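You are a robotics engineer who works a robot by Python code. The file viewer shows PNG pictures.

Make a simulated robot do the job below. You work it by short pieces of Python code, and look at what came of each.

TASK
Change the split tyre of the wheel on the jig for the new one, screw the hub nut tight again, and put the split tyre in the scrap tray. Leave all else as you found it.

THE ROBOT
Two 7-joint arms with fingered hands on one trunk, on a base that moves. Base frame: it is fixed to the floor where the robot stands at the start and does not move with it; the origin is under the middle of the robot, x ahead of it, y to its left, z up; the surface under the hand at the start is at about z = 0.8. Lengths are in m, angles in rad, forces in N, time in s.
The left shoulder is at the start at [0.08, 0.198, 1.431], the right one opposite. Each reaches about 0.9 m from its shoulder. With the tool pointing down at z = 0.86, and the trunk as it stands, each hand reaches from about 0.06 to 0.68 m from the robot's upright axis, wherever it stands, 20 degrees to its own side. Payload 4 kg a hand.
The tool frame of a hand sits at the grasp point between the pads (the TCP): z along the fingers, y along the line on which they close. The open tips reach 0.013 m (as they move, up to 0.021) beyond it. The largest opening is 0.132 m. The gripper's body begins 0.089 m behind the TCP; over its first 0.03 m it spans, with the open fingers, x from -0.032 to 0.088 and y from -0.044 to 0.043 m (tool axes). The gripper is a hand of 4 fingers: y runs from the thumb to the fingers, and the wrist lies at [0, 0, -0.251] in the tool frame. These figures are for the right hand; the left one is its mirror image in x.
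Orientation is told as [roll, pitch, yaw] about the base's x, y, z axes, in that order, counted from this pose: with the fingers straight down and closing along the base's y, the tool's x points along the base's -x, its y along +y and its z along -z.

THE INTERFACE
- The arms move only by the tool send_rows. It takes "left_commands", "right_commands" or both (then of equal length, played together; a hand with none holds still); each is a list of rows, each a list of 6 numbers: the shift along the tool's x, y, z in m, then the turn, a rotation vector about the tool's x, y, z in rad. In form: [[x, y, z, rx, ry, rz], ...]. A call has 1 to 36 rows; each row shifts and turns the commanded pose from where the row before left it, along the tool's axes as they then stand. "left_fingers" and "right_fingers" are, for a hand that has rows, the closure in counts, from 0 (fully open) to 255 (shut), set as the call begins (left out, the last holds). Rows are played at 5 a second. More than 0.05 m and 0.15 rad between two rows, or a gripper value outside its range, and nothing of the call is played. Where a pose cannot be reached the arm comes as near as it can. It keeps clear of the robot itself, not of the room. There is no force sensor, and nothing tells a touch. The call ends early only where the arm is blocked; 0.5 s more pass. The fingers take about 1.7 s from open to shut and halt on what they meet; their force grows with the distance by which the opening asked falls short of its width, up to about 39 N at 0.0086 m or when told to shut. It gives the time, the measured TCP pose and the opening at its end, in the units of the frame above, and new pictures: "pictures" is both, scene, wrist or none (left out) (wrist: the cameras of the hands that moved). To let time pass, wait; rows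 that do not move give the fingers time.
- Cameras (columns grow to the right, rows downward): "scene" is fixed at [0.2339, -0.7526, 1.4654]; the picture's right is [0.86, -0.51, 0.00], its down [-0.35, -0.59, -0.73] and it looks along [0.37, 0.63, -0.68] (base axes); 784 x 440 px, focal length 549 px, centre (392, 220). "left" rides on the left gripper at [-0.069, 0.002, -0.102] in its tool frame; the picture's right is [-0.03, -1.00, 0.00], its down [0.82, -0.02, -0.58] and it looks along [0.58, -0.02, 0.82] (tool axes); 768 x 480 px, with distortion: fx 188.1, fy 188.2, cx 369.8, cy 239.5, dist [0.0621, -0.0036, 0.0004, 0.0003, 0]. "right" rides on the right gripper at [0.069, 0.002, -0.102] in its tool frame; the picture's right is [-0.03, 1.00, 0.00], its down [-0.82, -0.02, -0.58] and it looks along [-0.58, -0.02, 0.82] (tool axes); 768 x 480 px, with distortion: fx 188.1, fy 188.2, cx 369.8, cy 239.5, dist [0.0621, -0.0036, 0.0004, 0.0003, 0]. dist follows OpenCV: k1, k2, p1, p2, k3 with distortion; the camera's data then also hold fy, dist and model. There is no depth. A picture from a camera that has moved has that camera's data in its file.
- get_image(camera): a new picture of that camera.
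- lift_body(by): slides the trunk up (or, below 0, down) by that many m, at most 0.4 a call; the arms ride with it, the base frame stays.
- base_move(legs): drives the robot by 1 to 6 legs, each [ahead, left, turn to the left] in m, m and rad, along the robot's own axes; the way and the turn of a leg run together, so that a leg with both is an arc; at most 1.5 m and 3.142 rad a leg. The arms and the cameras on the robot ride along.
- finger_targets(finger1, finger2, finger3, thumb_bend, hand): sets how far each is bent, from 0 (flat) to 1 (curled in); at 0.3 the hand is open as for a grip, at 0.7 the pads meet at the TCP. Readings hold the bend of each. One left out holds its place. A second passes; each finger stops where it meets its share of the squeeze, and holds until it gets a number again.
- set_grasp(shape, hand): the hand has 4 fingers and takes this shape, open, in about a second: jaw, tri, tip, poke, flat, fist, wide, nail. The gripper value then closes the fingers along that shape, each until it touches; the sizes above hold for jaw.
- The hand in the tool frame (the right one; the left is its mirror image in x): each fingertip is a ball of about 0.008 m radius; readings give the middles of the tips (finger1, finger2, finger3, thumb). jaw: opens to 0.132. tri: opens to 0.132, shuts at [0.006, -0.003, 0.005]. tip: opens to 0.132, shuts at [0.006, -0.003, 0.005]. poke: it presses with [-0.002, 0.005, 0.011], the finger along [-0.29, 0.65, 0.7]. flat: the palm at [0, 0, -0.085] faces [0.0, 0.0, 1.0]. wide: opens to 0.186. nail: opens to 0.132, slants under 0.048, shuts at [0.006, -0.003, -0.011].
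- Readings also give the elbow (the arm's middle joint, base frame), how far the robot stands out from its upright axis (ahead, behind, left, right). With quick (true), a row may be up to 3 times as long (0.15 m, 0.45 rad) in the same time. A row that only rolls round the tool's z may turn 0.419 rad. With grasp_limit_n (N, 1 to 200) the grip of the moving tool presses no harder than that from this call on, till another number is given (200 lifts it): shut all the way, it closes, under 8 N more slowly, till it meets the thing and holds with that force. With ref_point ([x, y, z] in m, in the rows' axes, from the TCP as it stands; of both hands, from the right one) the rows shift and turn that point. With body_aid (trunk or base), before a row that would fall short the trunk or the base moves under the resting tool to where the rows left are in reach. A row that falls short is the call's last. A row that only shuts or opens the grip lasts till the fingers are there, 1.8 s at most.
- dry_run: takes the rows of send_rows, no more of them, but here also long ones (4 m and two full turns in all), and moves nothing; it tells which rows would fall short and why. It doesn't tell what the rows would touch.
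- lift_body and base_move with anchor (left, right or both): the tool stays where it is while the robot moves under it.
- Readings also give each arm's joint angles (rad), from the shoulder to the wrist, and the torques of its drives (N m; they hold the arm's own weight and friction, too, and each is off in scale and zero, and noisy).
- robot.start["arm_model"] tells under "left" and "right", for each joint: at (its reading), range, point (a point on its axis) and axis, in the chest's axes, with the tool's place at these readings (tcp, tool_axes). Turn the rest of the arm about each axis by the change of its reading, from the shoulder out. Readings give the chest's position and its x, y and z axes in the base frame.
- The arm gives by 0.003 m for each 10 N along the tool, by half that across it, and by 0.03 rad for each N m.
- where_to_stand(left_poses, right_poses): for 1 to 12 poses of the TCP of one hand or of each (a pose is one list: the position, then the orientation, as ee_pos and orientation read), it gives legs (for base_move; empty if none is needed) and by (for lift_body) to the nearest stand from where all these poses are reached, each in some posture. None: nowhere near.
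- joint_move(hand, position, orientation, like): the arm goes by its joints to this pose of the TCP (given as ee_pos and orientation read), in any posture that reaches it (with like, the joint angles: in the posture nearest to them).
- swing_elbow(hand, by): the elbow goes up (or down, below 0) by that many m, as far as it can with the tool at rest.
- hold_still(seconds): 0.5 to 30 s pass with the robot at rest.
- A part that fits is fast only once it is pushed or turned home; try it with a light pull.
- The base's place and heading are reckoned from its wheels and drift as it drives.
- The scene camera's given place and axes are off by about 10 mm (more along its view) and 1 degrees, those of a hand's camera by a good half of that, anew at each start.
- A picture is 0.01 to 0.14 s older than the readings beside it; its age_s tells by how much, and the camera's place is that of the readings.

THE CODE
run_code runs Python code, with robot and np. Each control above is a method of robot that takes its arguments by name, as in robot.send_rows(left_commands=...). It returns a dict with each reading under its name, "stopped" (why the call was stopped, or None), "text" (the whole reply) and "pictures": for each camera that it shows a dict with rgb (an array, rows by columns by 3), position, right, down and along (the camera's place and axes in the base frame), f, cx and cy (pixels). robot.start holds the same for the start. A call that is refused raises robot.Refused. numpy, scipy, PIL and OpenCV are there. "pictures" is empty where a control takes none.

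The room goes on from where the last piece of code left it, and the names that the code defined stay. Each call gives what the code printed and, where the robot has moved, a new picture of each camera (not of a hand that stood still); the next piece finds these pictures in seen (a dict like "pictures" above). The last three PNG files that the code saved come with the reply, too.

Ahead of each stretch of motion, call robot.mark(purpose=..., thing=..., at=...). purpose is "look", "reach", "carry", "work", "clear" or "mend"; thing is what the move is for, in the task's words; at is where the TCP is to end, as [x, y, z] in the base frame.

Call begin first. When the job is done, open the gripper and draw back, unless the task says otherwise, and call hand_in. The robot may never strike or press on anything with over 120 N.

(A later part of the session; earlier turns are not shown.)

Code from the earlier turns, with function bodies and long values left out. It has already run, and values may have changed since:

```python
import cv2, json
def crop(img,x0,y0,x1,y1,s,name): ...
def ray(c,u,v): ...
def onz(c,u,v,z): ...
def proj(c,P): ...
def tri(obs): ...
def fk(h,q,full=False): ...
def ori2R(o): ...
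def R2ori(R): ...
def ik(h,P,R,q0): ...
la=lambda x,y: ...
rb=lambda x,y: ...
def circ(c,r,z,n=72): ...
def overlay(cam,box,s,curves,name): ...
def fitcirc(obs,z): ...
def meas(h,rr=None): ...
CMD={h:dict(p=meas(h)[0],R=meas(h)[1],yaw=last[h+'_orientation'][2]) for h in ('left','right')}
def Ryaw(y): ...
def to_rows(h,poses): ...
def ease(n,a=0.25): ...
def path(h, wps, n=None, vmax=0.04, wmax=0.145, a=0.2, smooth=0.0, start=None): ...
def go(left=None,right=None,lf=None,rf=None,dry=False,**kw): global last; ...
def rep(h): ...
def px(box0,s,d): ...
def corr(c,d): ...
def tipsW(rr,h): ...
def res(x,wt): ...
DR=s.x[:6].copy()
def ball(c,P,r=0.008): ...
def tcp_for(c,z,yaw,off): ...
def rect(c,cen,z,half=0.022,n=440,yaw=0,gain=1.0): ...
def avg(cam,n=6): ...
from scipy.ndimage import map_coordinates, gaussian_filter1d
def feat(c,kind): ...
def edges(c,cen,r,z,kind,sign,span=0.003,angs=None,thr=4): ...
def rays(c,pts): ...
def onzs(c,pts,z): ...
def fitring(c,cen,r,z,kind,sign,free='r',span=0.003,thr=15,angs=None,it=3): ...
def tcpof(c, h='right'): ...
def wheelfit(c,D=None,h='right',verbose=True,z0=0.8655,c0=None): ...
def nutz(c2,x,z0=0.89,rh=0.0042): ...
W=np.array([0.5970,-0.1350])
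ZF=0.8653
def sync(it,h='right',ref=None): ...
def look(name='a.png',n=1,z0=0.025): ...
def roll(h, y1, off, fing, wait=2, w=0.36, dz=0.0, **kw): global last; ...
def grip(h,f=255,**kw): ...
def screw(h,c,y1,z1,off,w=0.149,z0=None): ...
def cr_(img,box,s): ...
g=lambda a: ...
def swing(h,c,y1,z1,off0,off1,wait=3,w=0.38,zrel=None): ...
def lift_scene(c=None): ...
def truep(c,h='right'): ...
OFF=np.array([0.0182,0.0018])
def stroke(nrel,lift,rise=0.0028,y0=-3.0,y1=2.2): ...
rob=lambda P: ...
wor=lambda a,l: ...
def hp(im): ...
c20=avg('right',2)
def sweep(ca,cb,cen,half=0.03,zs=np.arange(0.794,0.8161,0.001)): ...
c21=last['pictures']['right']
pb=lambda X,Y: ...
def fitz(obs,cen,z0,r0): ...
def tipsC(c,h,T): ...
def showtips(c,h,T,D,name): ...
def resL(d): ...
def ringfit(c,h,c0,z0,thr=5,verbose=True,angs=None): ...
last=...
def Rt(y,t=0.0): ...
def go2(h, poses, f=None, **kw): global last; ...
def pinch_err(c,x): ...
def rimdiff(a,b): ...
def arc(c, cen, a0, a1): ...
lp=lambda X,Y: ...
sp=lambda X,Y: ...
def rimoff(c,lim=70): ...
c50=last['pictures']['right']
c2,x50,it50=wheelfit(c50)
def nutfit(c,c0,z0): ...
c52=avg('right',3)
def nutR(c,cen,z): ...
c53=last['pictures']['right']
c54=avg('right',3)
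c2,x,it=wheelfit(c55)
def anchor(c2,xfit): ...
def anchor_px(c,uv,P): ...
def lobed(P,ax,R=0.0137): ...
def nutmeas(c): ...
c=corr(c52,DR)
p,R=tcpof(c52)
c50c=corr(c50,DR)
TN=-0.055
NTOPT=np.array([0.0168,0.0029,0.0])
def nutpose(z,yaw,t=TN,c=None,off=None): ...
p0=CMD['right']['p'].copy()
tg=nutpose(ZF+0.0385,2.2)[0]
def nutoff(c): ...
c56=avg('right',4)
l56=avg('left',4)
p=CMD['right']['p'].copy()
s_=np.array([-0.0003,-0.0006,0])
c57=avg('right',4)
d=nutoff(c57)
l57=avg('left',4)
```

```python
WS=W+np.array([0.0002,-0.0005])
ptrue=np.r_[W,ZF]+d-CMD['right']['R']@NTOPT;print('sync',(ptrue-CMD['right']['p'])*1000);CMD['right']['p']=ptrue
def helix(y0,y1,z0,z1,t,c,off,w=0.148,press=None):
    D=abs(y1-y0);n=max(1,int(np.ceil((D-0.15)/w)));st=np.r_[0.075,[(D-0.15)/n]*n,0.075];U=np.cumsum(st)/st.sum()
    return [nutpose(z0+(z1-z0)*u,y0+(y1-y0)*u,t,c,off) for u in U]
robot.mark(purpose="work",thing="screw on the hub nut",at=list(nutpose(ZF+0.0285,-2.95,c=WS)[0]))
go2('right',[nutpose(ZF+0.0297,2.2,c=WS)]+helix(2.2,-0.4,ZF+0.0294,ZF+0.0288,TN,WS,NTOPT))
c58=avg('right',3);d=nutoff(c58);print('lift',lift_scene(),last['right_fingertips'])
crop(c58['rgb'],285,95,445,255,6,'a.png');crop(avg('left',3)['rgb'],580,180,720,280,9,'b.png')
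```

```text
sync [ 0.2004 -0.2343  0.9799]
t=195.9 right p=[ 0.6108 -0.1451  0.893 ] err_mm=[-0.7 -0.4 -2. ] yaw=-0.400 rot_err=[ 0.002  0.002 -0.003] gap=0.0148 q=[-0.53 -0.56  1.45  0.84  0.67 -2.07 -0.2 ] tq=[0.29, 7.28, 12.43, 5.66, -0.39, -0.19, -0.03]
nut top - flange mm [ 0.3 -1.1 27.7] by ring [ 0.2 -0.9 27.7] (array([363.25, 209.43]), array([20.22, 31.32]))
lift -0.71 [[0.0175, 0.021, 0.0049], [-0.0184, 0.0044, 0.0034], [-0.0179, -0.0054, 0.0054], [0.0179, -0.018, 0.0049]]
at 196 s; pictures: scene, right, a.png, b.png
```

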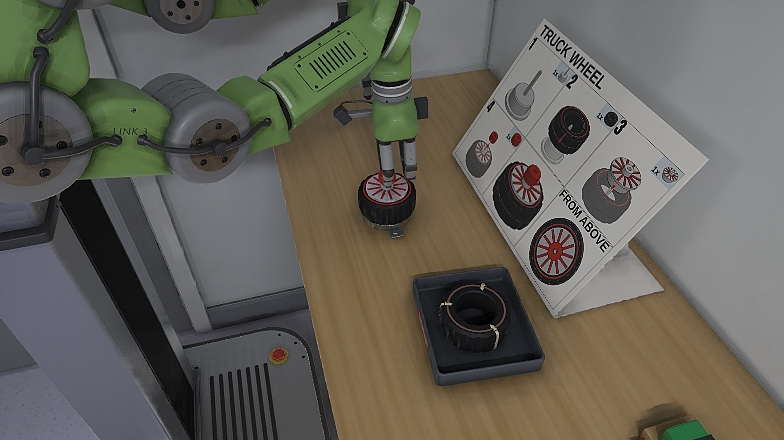

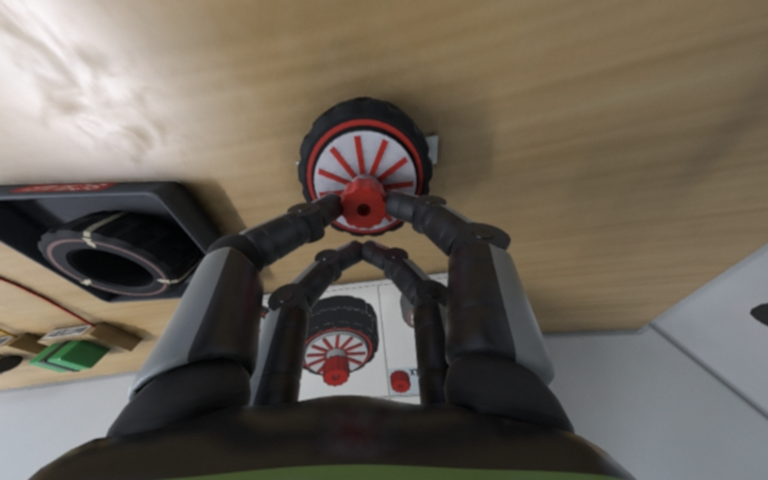

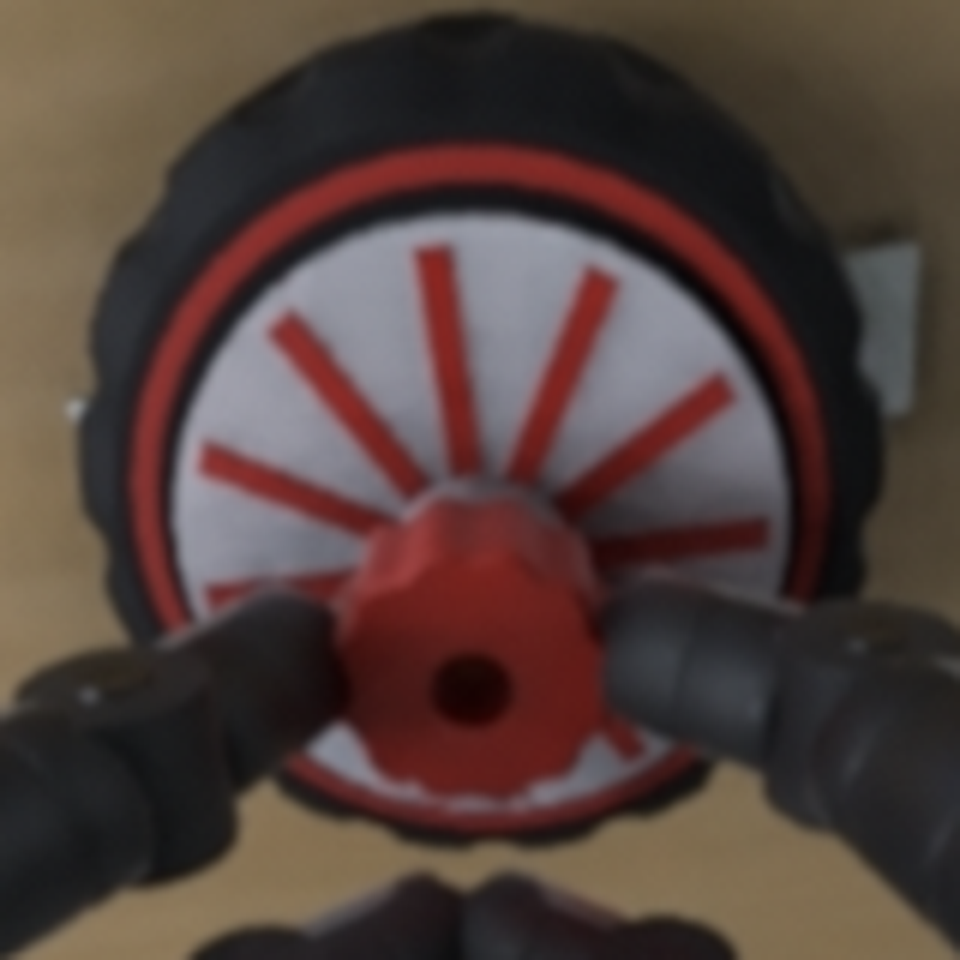

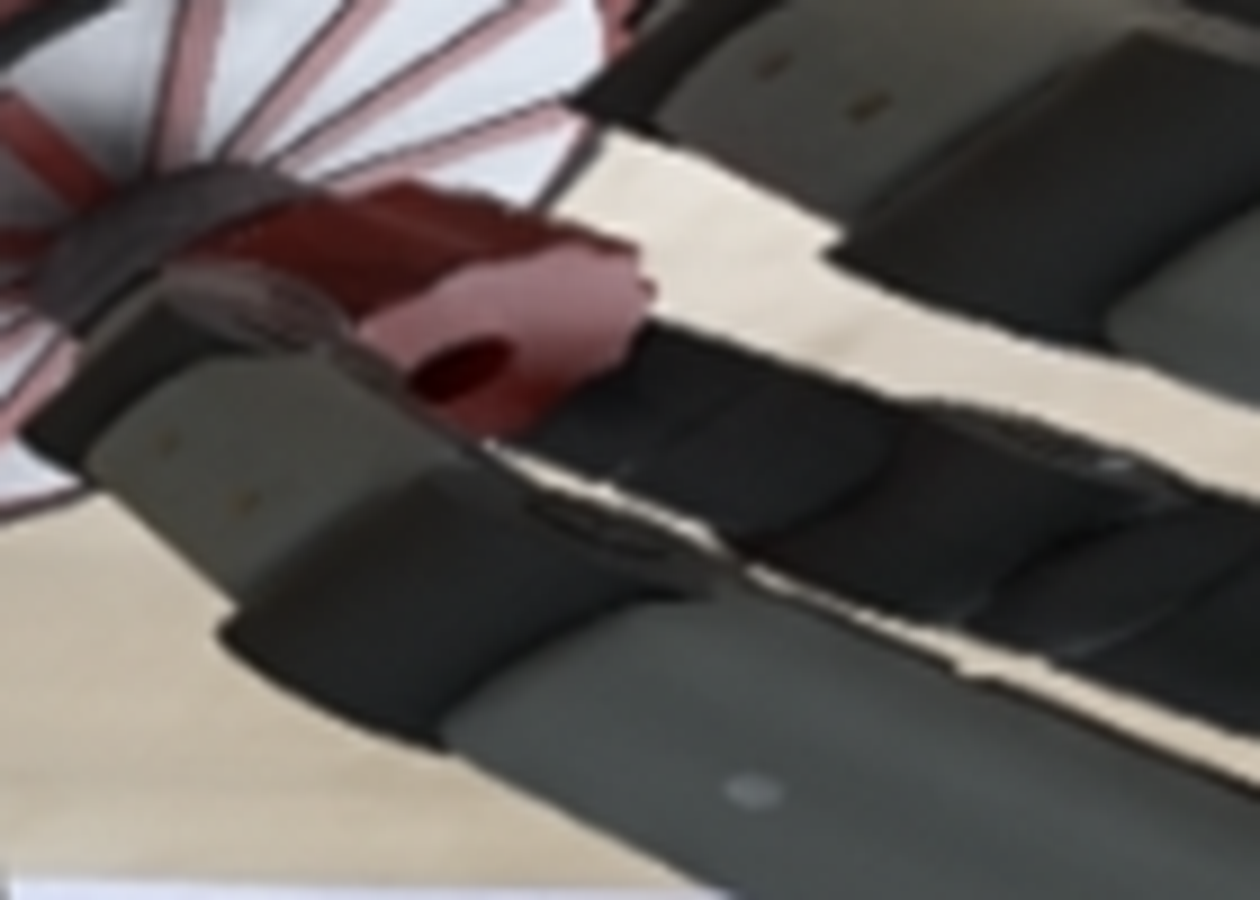

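```python
zt=(CMD['right']['p']+CMD['right']['R']@NTOPT)
print('cmd nut top',zt,zt[2]-ZF)
ps=helix(-0.4,-3.0,zt[2],zt[2]-0.0008,TN,zt[:2],NTOPT)
robot.mark(purpose="work",thing="screw the hub nut on",at=list(ps[-1][0]))
go2('right',ps)
c=avg('right',2);print(nutoff(c));print('lift',lift_scene())
crop(c['rgb'],285,120,445,280,6,'a.png')
cl=avg('left',2);crop(cl['rgb'],580,180,720,280,6,'b.png')
print(last['right_joint torques'],last['right_fingertips'])
```

```text
cmd nut top [ 0.5972 -0.1355  0.8941] 0.028800000000000048
t=200.1 right p=[ 0.5777 -0.1362  0.8926] err_mm=[-2.5 -1.2 -1.6] yaw=-3.000 rot_err=[-0.002 -0.    -0.001] gap=0.0147 q=[-0.56 -0.66  1.68  0.65  0.75 -2.15  2.47] tq=[-0.01, 7.71, 12.86, 6.18, 0.02, -0.05, -0.06]
nut top - flange mm [-0.8 -0.3 27.3] by ring [-1.1  0.1 27.1] (array([363.23, 209.33]), array([20.55, 31.71]))
[-0.001  -0.0001  0.0272]
lift 0.58
[-0.01, 7.71, 12.86, 6.18, 0.02, -0.05, -0.06] [[0.0175, 0.021, 0.0049], [-0.0184, 0.0044, 0.0034], [-0.0179, -0.0054, 0.0054], [0.0179, -0.018, 0.0049]]
at 200 s; pictures: scene, right, a.png, b.png
```

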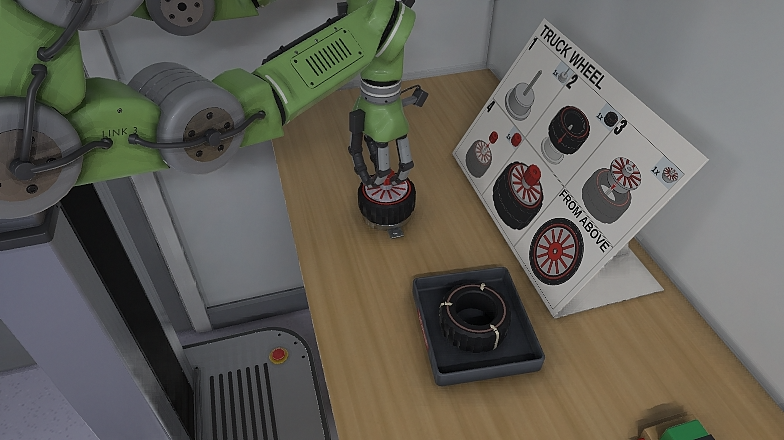

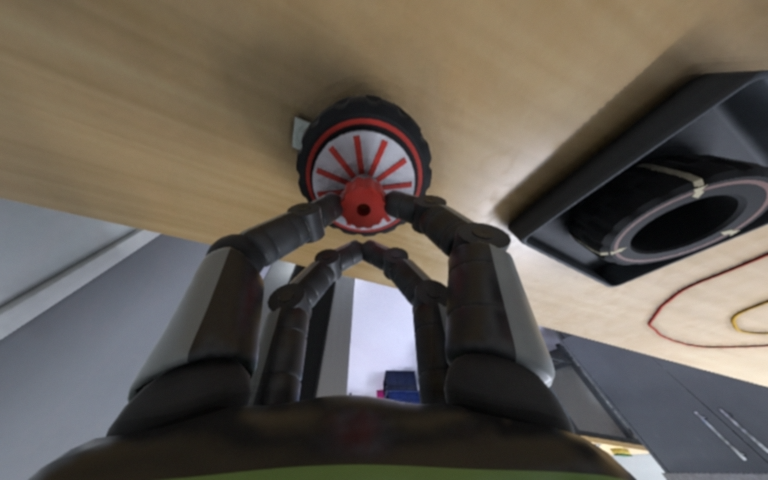

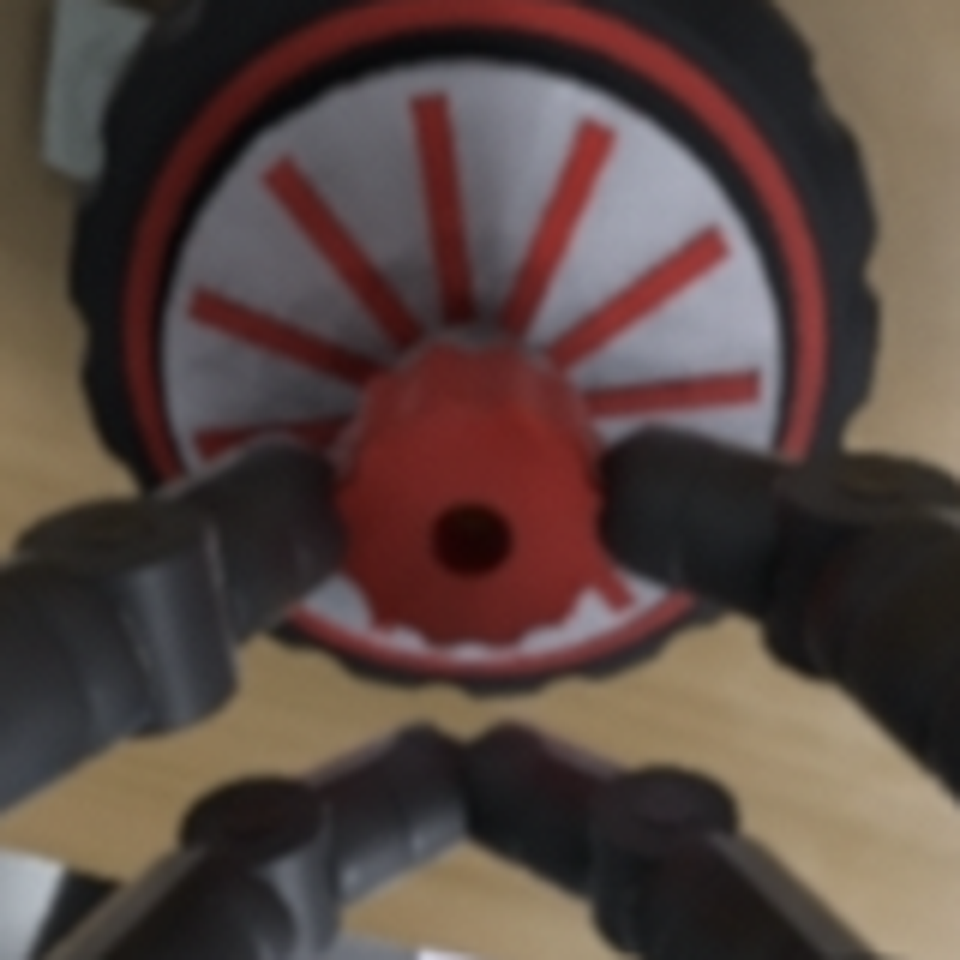

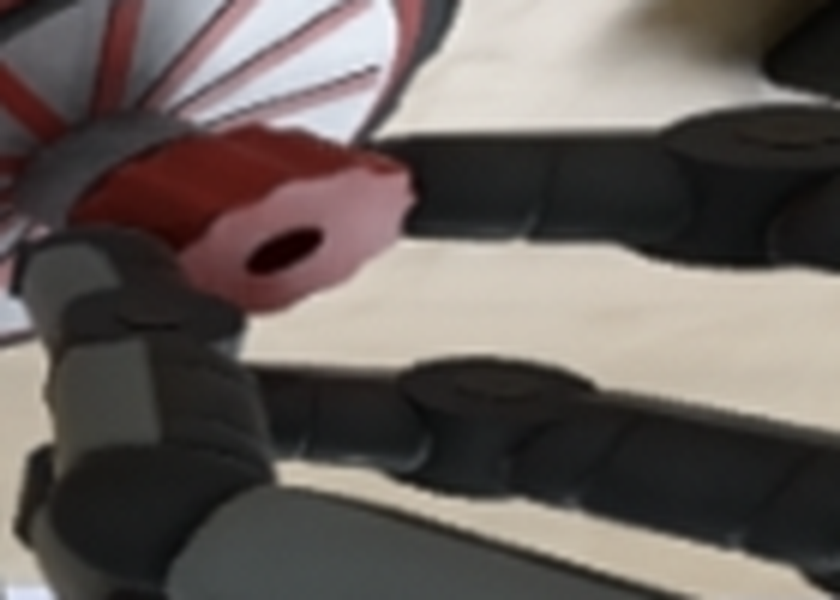

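```python
c2,x,it=wheelfit(c);print('nutz held',np.array(nutz(c2,x,x[3]+0.028)))
zg=ZF+0.0280-0.0025
ps=swing('right',W,2.2,zg,OFF,OFF)
print(CMD['right']['p'],ps[0],ps[3],ps[-1])
robot.mark(purpose="reach",thing="hub nut, for the next stroke",at=list(tcp_for(W,zg,2.2,OFF)))
go(right=ps,rf=168)
c,x,it=look(n=2,z0=0.028,name='a.png');print('lift',lift_scene())
cl=avg('left',2);crop(cl['rgb'],580,180,720,280,6,'b.png')
```

```text
flange [ 0.5977 -0.1354  0.0358  0.8662] 96 0.079 tcp [ 0.5799 -0.1351  0.8944] in tool [0.0192 0.0027 0.0272]
nutz held [  0.0291   0.0039   0.0004 120.       0.1154]
[ 0.5802 -0.135   0.8942] (array([ 0.5802, -0.135 ,  0.8942]), np.float64(-2.999999999999999)) (array([ 0.5849, -0.1364,  0.8931]), np.float64(-2.9299999999999993)) (array([ 0.5877, -0.1192,  0.8908]), np.float64(2.199999999999999))
t=205.0 right p=[ 0.5874 -0.1212  0.8889] err_mm=[-0.3 -2.  -1.9] yaw=2.200 rot_err=[-0.002  0.003  0.   ] gap=0.0447 q=[-0.6  -0.35  0.97  1.32  1.01 -2.53 -2.43] tq=[0.38, 8.91, 11.4, 6.15, 0.0, 0.12, -0.07]
flange [ 0.5951 -0.1341  0.0358  0.8641] 99 0.087 tcp [ 0.5869 -0.1183  0.8882] in tool [0.0177 0.0025 0.0241]
nut [  0.0281   0.0041   0.0001 120.       0.0527] tips [[0.0183, 0.0311, 0.0052], [-0.0181, 0.0304, 0.0066], [-0.0178, -0.03, 0.0051], [0.0188, -0.0314, 0.0053]]
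lift 0.14
at 205 s; pictures: scene, right, a.png, b.png
```

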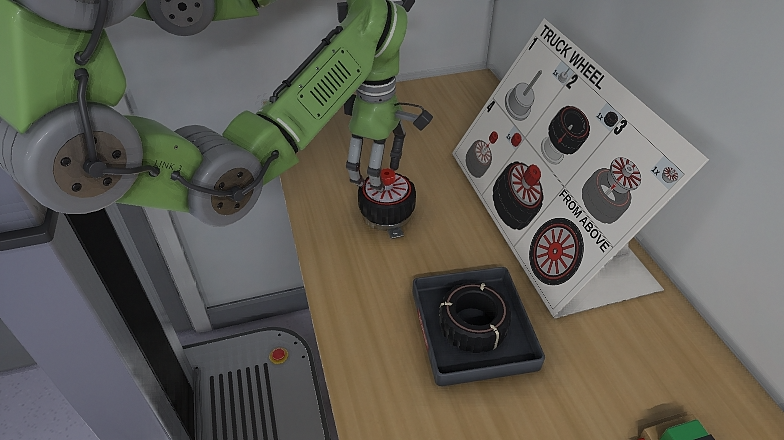

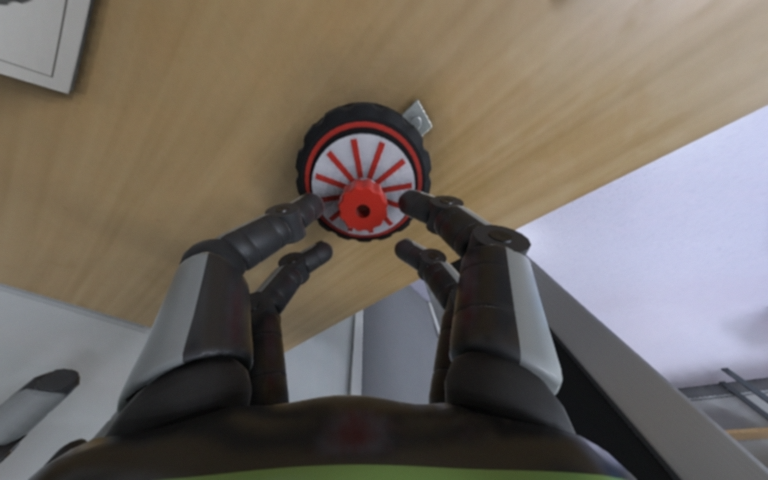

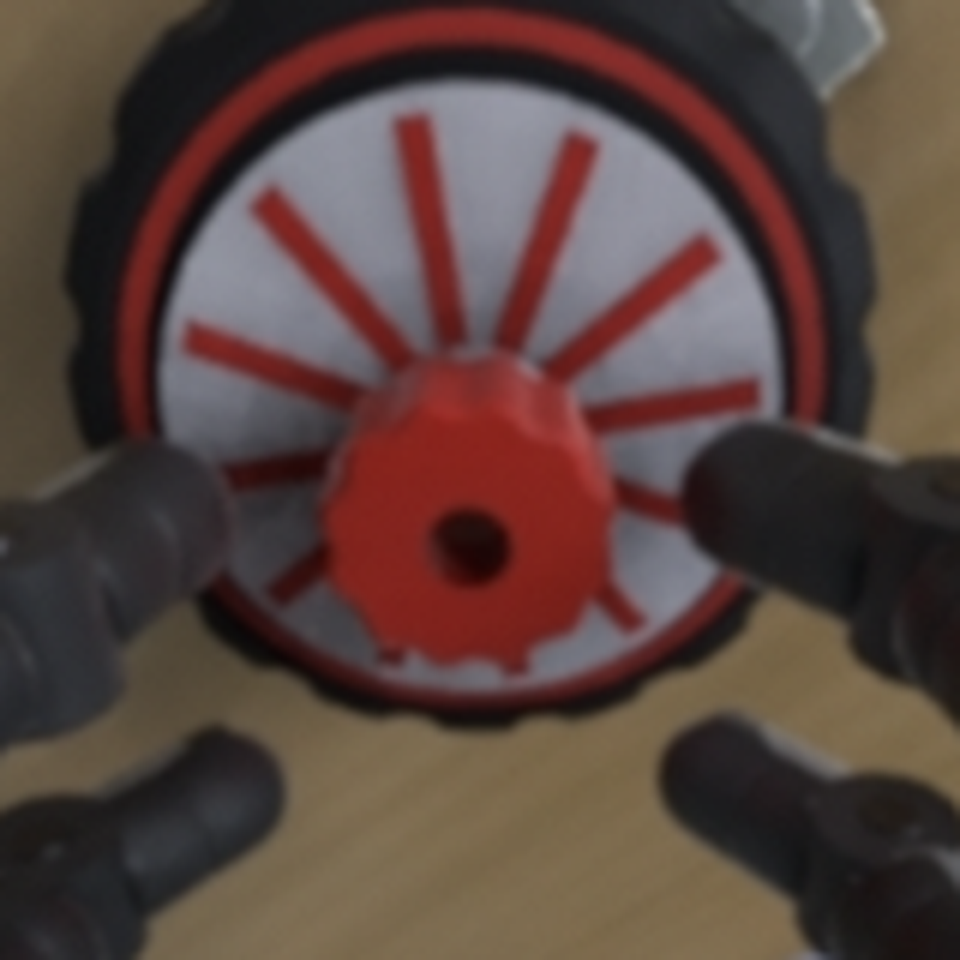

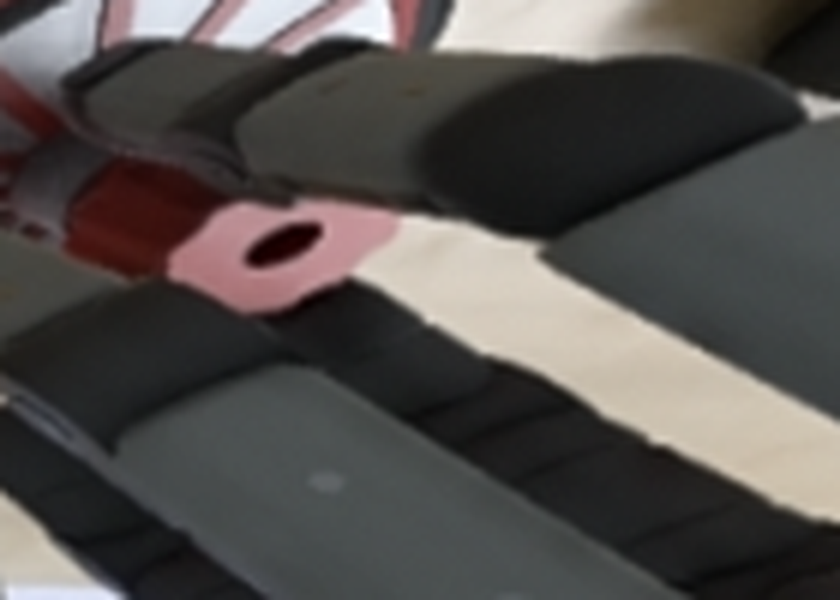

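```python
sync(it)
nrel=0.0281;zg=ZF+nrel-0.0028;tg=tcp_for(W,zg,2.2,OFF)
robot.mark(purpose="work",thing="screw the hub nut on",at=list(tcp_for(W,zg-0.0013,-3.0,OFF)))
go(right=[(tg,2.2)]*4,rf=255,grasp_limit_n=200)
c,x,it=look(n=1,z0=nrel,name='a.png');print('lift',lift_scene())
go(right=screw('right',W,-3.0,zg-0.0013,OFF))
c,x,it=look(n=2,z0=nrel-0.001,name='b.png');print('lift',lift_scene())
```

```text
sync by mm [ 0.9  0.  -1.4]
t=206.3 right p=[ 0.5842 -0.1207  0.889 ] err_mm=[-3.5 -1.5 -1.6] yaw=2.200 rot_err=[-0.004  0.005 -0.002] gap=0.0212 q=[-0.6  -0.36  0.98  1.32  1.01 -2.54 -2.42] tq=[0.31, 9.78, 11.63, 6.23, -0.17, 0.07, -0.12]
flange [ 0.5943 -0.1348  0.0358  0.8653] 97 0.099 tcp [ 0.5842 -0.1185  0.8901] in tool [0.0191 0.0012 0.0248]
nut [  0.0281   0.004    0.0001 120.       0.0731] tips [[0.0181, 0.0222, 0.0047], [-0.0181, 0.0121, 0.0043], [-0.0182, -0.0148, 0.0052], [0.0196, -0.0215, 0.0062]]
lift 0.11
t=214.7 right p=[ 0.5766 -0.1362  0.8909] err_mm=[-2.1 -0.4  1.6] yaw=-3.000 rot_err=[-0.002  0.007  0.005] gap=0.015 q=[-0.56 -0.74  1.68  0.75  0.71 -2.09  2.44] tq=[-0.49, 9.1, 15.52, 8.05, 0.1, 0.05, -0.02]
flange [ 0.5952 -0.1352  0.0358  0.866 ] 90 0.116 tcp [ 0.5758 -0.1355  0.8912] in tool [0.0194 0.0025 0.025 ]
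nut [  0.0295   0.004    0.0004 120.       0.1073] tips [[0.0179, 0.0201, 0.0038], [-0.0181, 0.0038, 0.0053], [-0.0179, -0.0049, 0.0051], [0.0194, -0.0179, 0.0039]]
lift 0.78
at 215 s; pictures: scene, right, a.png, b.png
```

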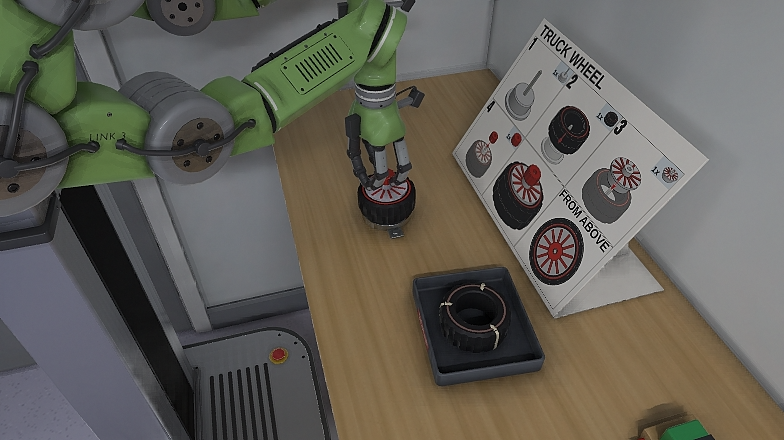

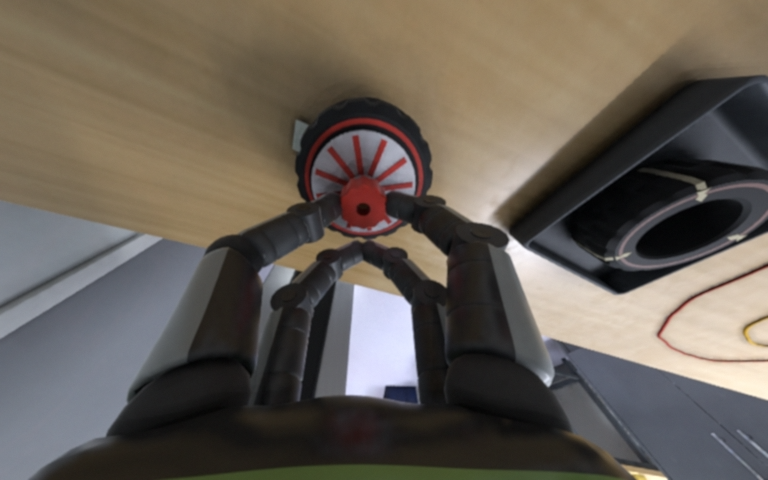

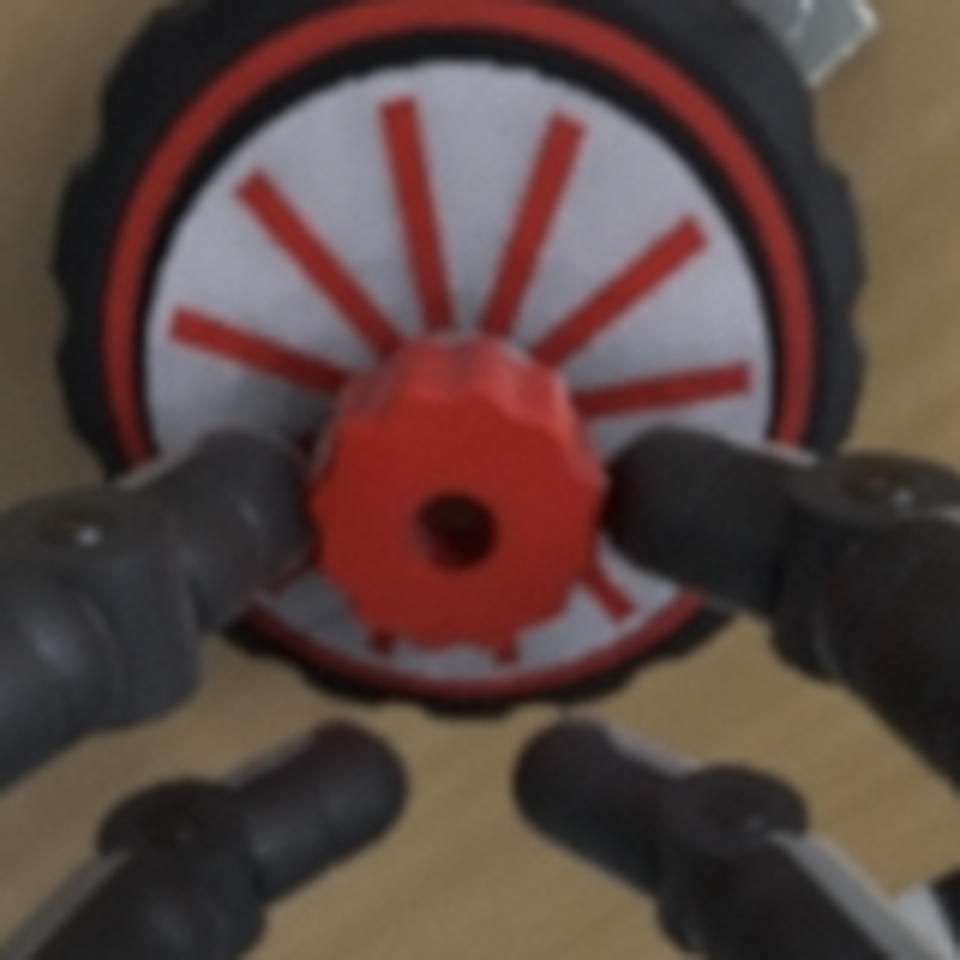

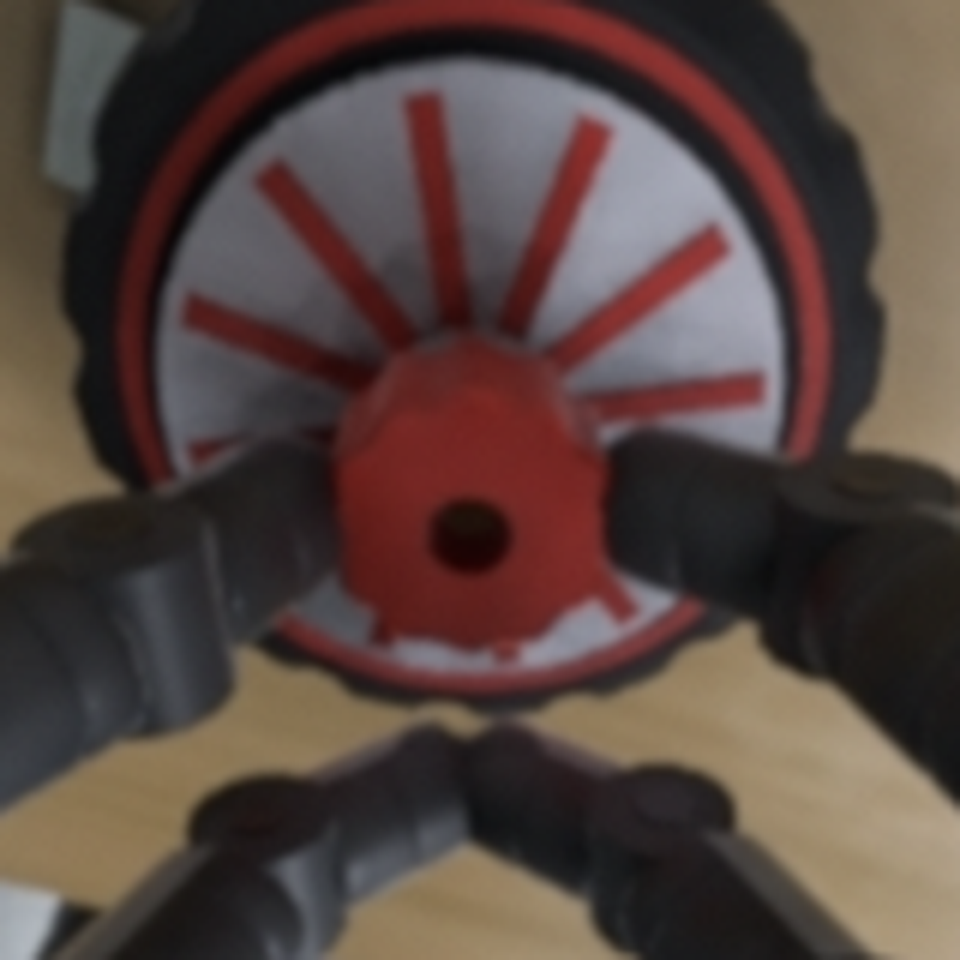

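```python
zg=ZF+0.0270-0.0028
robot.mark(purpose="reach",thing="hub nut, for the next stroke",at=list(tcp_for(W,zg,2.2,OFF)))
go(right=swing('right',W,2.2,zg,OFF,OFF),rf=168)
c,x,it=look(n=2,z0=0.027,name='a.png');print('lift',lift_scene())
cl=avg('left',2);crop(cl['rgb'],580,180,720,280,6,'b.png')
```

```text
t=221.3 right p=[ 0.5839 -0.1196  0.8925] err_mm=[-3.8 -0.4  3. ] yaw=2.200 rot_err=[ 0.001 -0.001  0.003] gap=0.0455 q=[-0.6  -0.36  0.96  1.35  1.02 -2.55 -2.41] tq=[0.04, 9.58, 11.79, 6.5, -0.05, 0.15, -0.05]
flange [ 0.5952 -0.1345  0.0358  0.8649] 101 0.096 tcp [ 0.5844 -0.1182  0.8916] in tool [0.0195 0.0009 0.0267]
nut [  0.0274   0.004    0.0003 120.       0.0594] tips [[0.0182, 0.0312, 0.0051], [-0.0178, 0.0294, 0.0045], [-0.018, -0.0301, 0.0054], [0.0193, -0.0313, 0.0045]]
lift 0.1
at 221 s; pictures: scene, right, a.png, b.png
```

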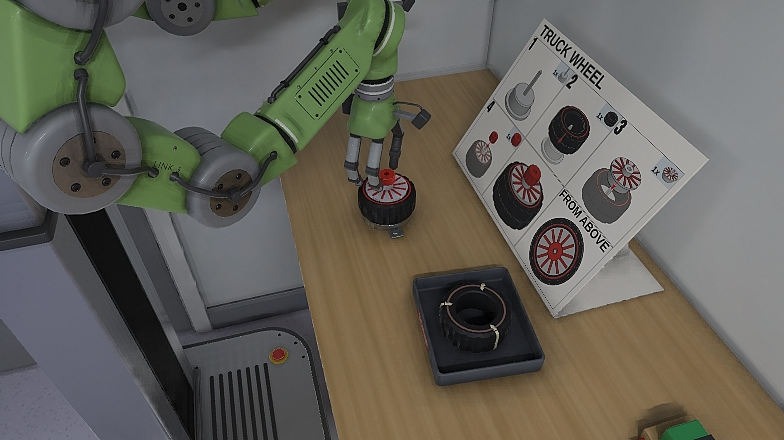

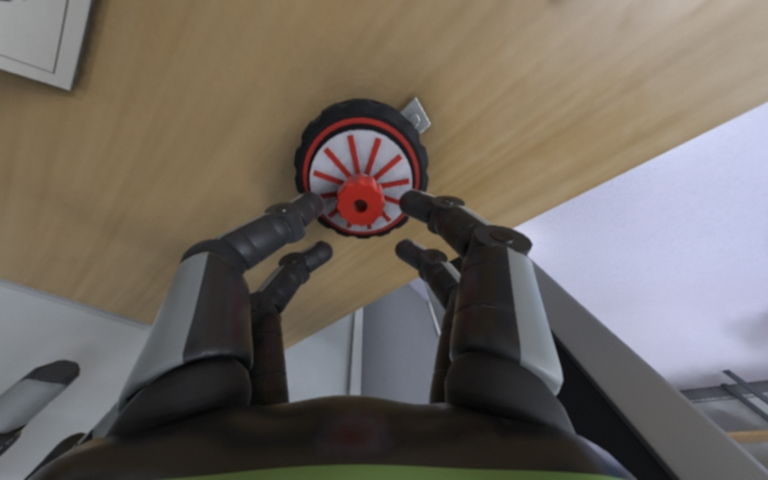

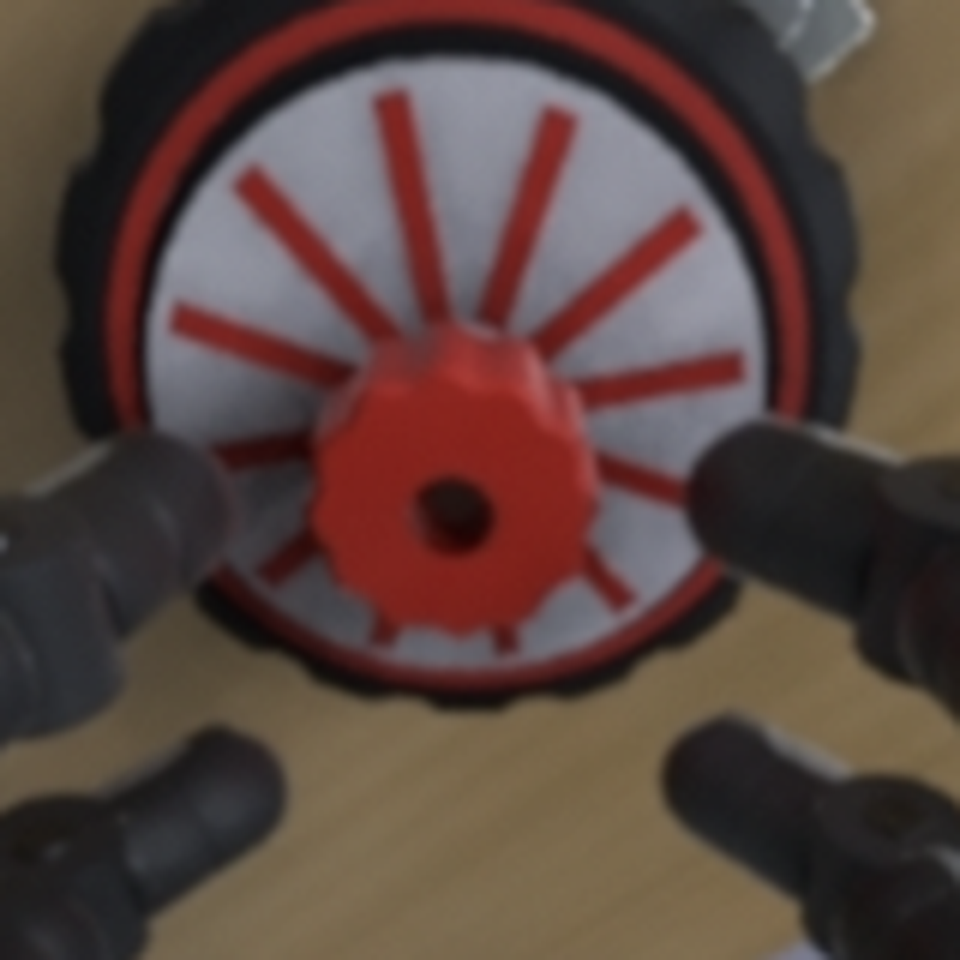

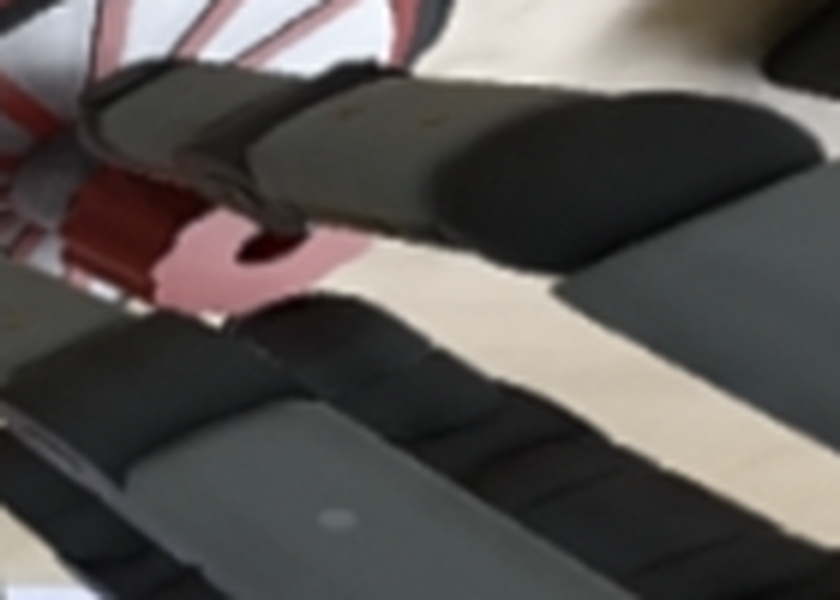

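```python
def tstroke(nrel,it,drop=0.0012):
    assert abs(it[0]-0.0182)<0.004 and abs(it[1])<0.005
    sync(it);zg=ZF+nrel-0.0028;tg=tcp_for(W,zg,2.2,OFF)
    robot.mark(purpose="work",thing="screw the hub nut on",at=list(tcp_for(W,zg-drop,-3.0,OFF)))
    go(right=[(tg,2.2)]*4,rf=255)
    c,x,it=look(n=1,z0=nrel,name='a.png')
    go(right=screw('right',W,-3.0,zg-drop,OFF))
    c,x,it=look(n=2,z0=nrel-0.001,name='b.png');print('lift',lift_scene())
def back(nrel):
    zg=ZF+nrel-0.0028
    robot.mark(purpose="reach",thing="hub nut, for the next stroke",at=list(tcp_for(W,zg,2.2,OFF)))
    go(right=swing('right',W,2.2,zg,OFF,OFF),rf=168)
    c,x,it=look(n=2,z0=nrel,name='c.png');print('lift',lift_scene());return c,x,it
tstroke(0.0272,it)
assert not last['stopped'] and abs(last['right_joint torques'][6])<0.25
c,x,it=back(0.0262)
```

```text
sync by mm [-1.5  0.5  2.5]
t=222.6 right p=[ 0.5863 -0.1219  0.8896] err_mm=[-1.4 -2.7 -0.1] yaw=2.200 rot_err=[ 0.001 -0.001  0.003] gap=0.0217 q=[-0.6  -0.35  0.95  1.35  1.01 -2.54 -2.42] tq=[-0.13, 8.6, 11.49, 6.18, -0.03, 0.14, -0.07]
flange [ 0.595  -0.136   0.0358  0.864 ] 97 0.088 tcp [ 0.5863 -0.1201  0.8888] in tool [0.0179 0.0023 0.0248]
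nut [  0.0275   0.004    0.0002 120.       0.0686] tips [[0.018, 0.0224, 0.0051], [-0.0172, 0.0165, 0.0051], [-0.0185, -0.0164, 0.0054], [0.0184, -0.0206, 0.0056]]
t=230.3 right p=[ 0.5769 -0.1362  0.8896] err_mm=[-1.8 -0.4  1.1] yaw=-3.000 rot_err=[0.    0.005 0.001] gap=0.0156 q=[-0.56 -0.73  1.68  0.73  0.7  -2.07  2.43] tq=[-0.27, 7.35, 13.94, 6.88, 0.02, 0.02, -0.05]
flange [ 0.5969 -0.1336  0.0358  0.8649] 90 0.1 tcp [ 0.5783 -0.1333  0.8886] in tool [0.0184 0.0031 0.0236]
nut [  0.0281   0.0039   0.0007 120.       0.0693] tips [[0.0176, 0.0212, 0.0037], [-0.0188, 0.004, 0.0044], [-0.0176, -0.0038, 0.0026], [0.0185, -0.0172, 0.0044]]
lift -0.27
t=236.2 right p=[ 0.5859 -0.1204  0.8895] err_mm=[-1.8 -1.2  0.8] yaw=2.200 rot_err=[ 0.     0.003 -0.001] gap=0.0454 q=[-0.6  -0.36  0.99  1.31  1.   -2.52 -2.44] tq=[0.23, 9.02, 12.09, 6.56, -0.1, 0.14, -0.09]
flange [ 0.5956 -0.1348  0.0358  0.8655] 101 0.091 tcp [ 0.5872 -0.1188  0.8903] in tool [0.0179 0.0025 0.0248]
nut [  0.0264   0.004    0.0002 120.       0.0697] tips [[0.0176, 0.0309, 0.0053], [-0.0177, 0.0298, 0.005], [-0.0184, -0.0308, 0.0055], [0.0184, -0.0297, 0.0047]]
lift 0.1
at 236 s; pictures: scene, a.png, b.png, c.png
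```

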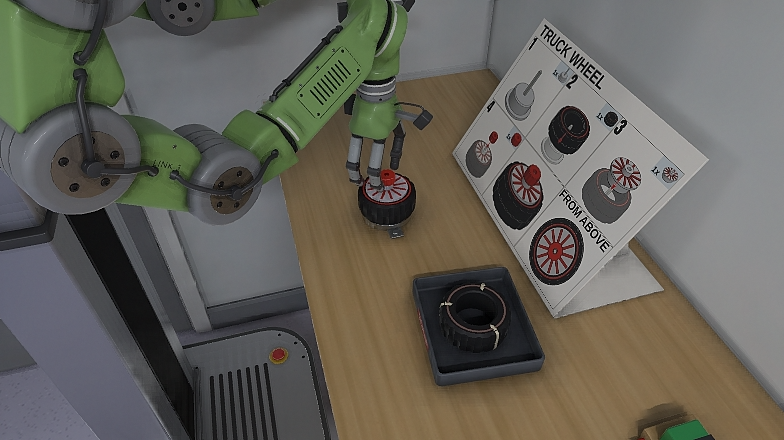

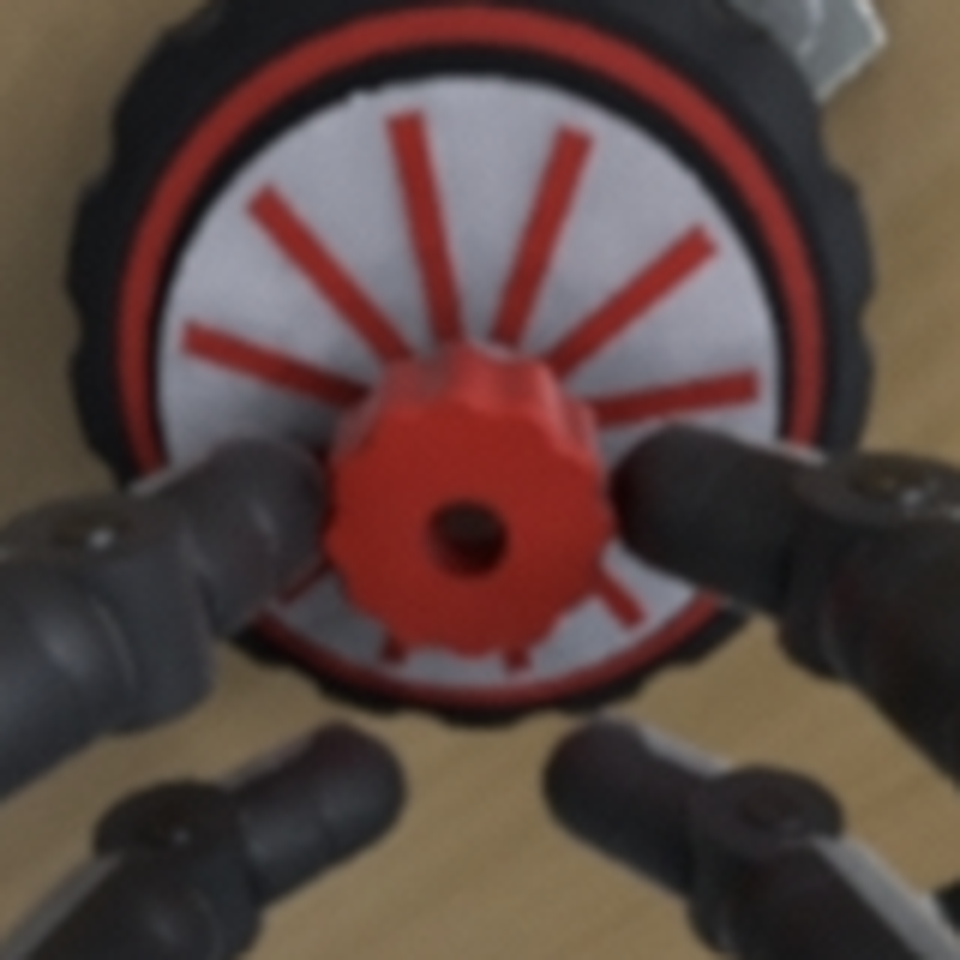

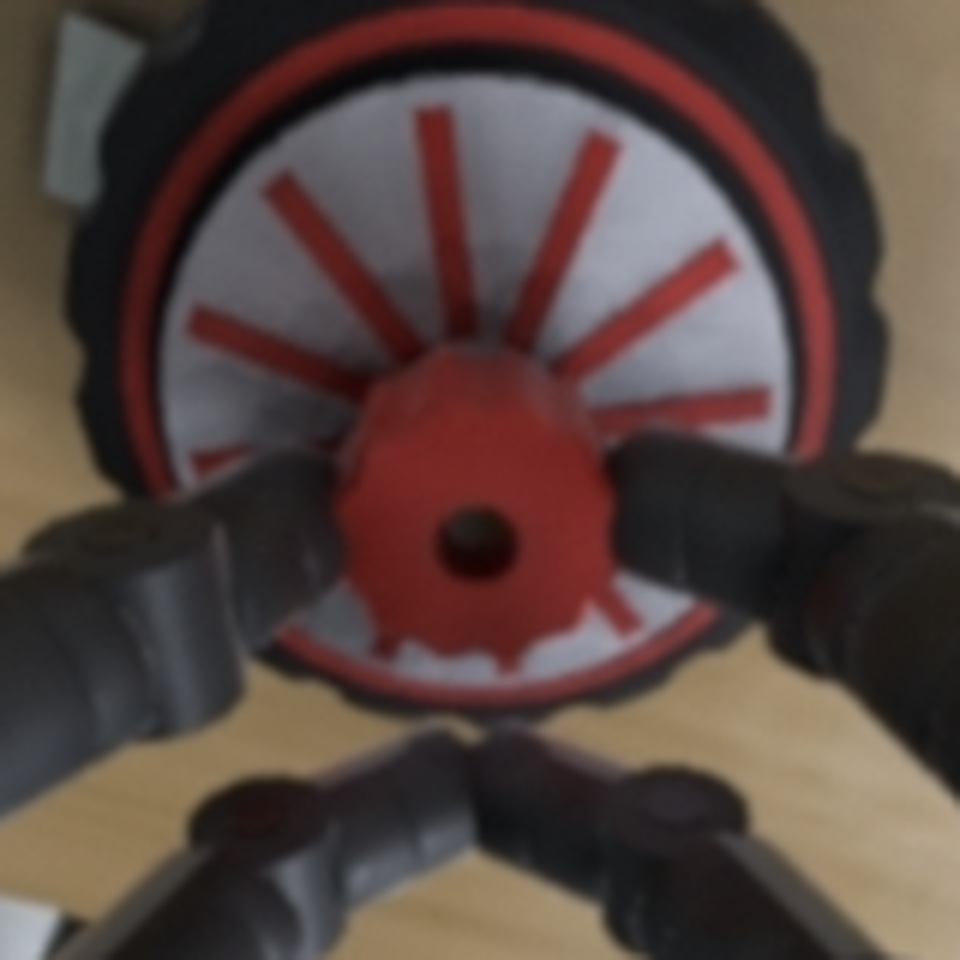

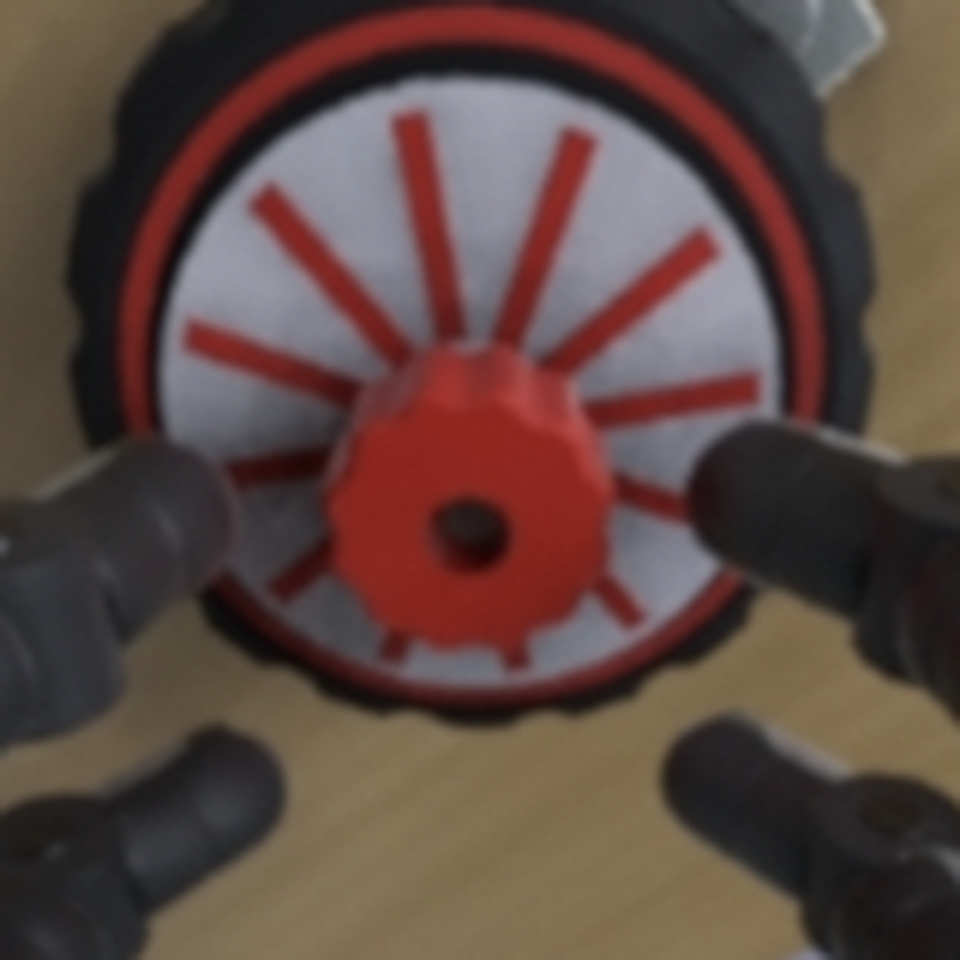

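```python
tstroke(0.0263,it)
assert not last['stopped'] and abs(last['right_joint torques'][6])<0.2
c,x,it=back(0.0253)
```

```text
sync by mm [0.8 0.2 1.4]
t=237.4 right p=[ 0.5866 -0.1206  0.8878] err_mm=[-1.1 -1.4 -1. ] yaw=2.200 rot_err=[ 0.002  0.001 -0.003] gap=0.023 q=[-0.59 -0.36  0.99  1.31  1.   -2.52 -2.44] tq=[-0.13, 9.58, 11.76, 6.67, -0.03, 0.17, -0.15]
flange [ 0.5945 -0.1346  0.0358  0.8655] 94 0.095 tcp [ 0.5853 -0.1191  0.8892] in tool [0.018  0.0015 0.0236]
nut [  0.0264   0.004    0.0002 120.       0.0662] tips [[0.0182, 0.0216, 0.0048], [-0.0188, 0.0158, 0.0047], [-0.0178, -0.0159, 0.0051], [0.0182, -0.0213, 0.0051]]
t=245.0 right p=[ 0.5771 -0.1368  0.8874] err_mm=[-1.6 -1.  -0.2] yaw=-3.000 rot_err=[ 0.001  0.005 -0.001] gap=0.0163 q=[-0.55 -0.74  1.68  0.74  0.7  -2.07  2.42] tq=[0.65, 8.46, 14.67, 7.11, -0.58, -0.41, 0.03]
flange [ 0.5956 -0.1365  0.0358  0.8657] 87 0.12 tcp [ 0.5761 -0.1372  0.8874] in tool [0.0195 0.0021 0.0216]
nut [  0.0274   0.004    0.0011 120.       0.0935] tips [[0.018, 0.0201, 0.0043], [-0.0184, 0.0035, 0.0031], [-0.018, -0.0043, 0.0034], [0.0188, -0.0166, 0.0038]]
lift -0.88
t=251.0 right p=[ 0.5843 -0.1197  0.8885] err_mm=[-3.4 -0.5  0.7] yaw=2.200 rot_err=[0.002 0.003 0.002] gap=0.0447 q=[-0.6  -0.37  0.99  1.32  1.   -2.52 -2.44] tq=[0.26, 9.55, 12.19, 5.82, 0.04, 0.17, -0.01]
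flange [ 0.5958 -0.1343  0.0358  0.866 ] 100 0.092 tcp [ 0.5852 -0.1179  0.8904] in tool [0.0196 0.0011 0.0243]
nut [  0.0251   0.0039   0.0001 120.       0.0544] tips [[0.0188, 0.0297, 0.0046], [-0.0179, 0.0306, 0.0044], [-0.0171, -0.0299, 0.0051], [0.0185, -0.0312, 0.0053]]
lift 0.12
at 251 s; pictures: scene, a.png, b.png, c.png
```

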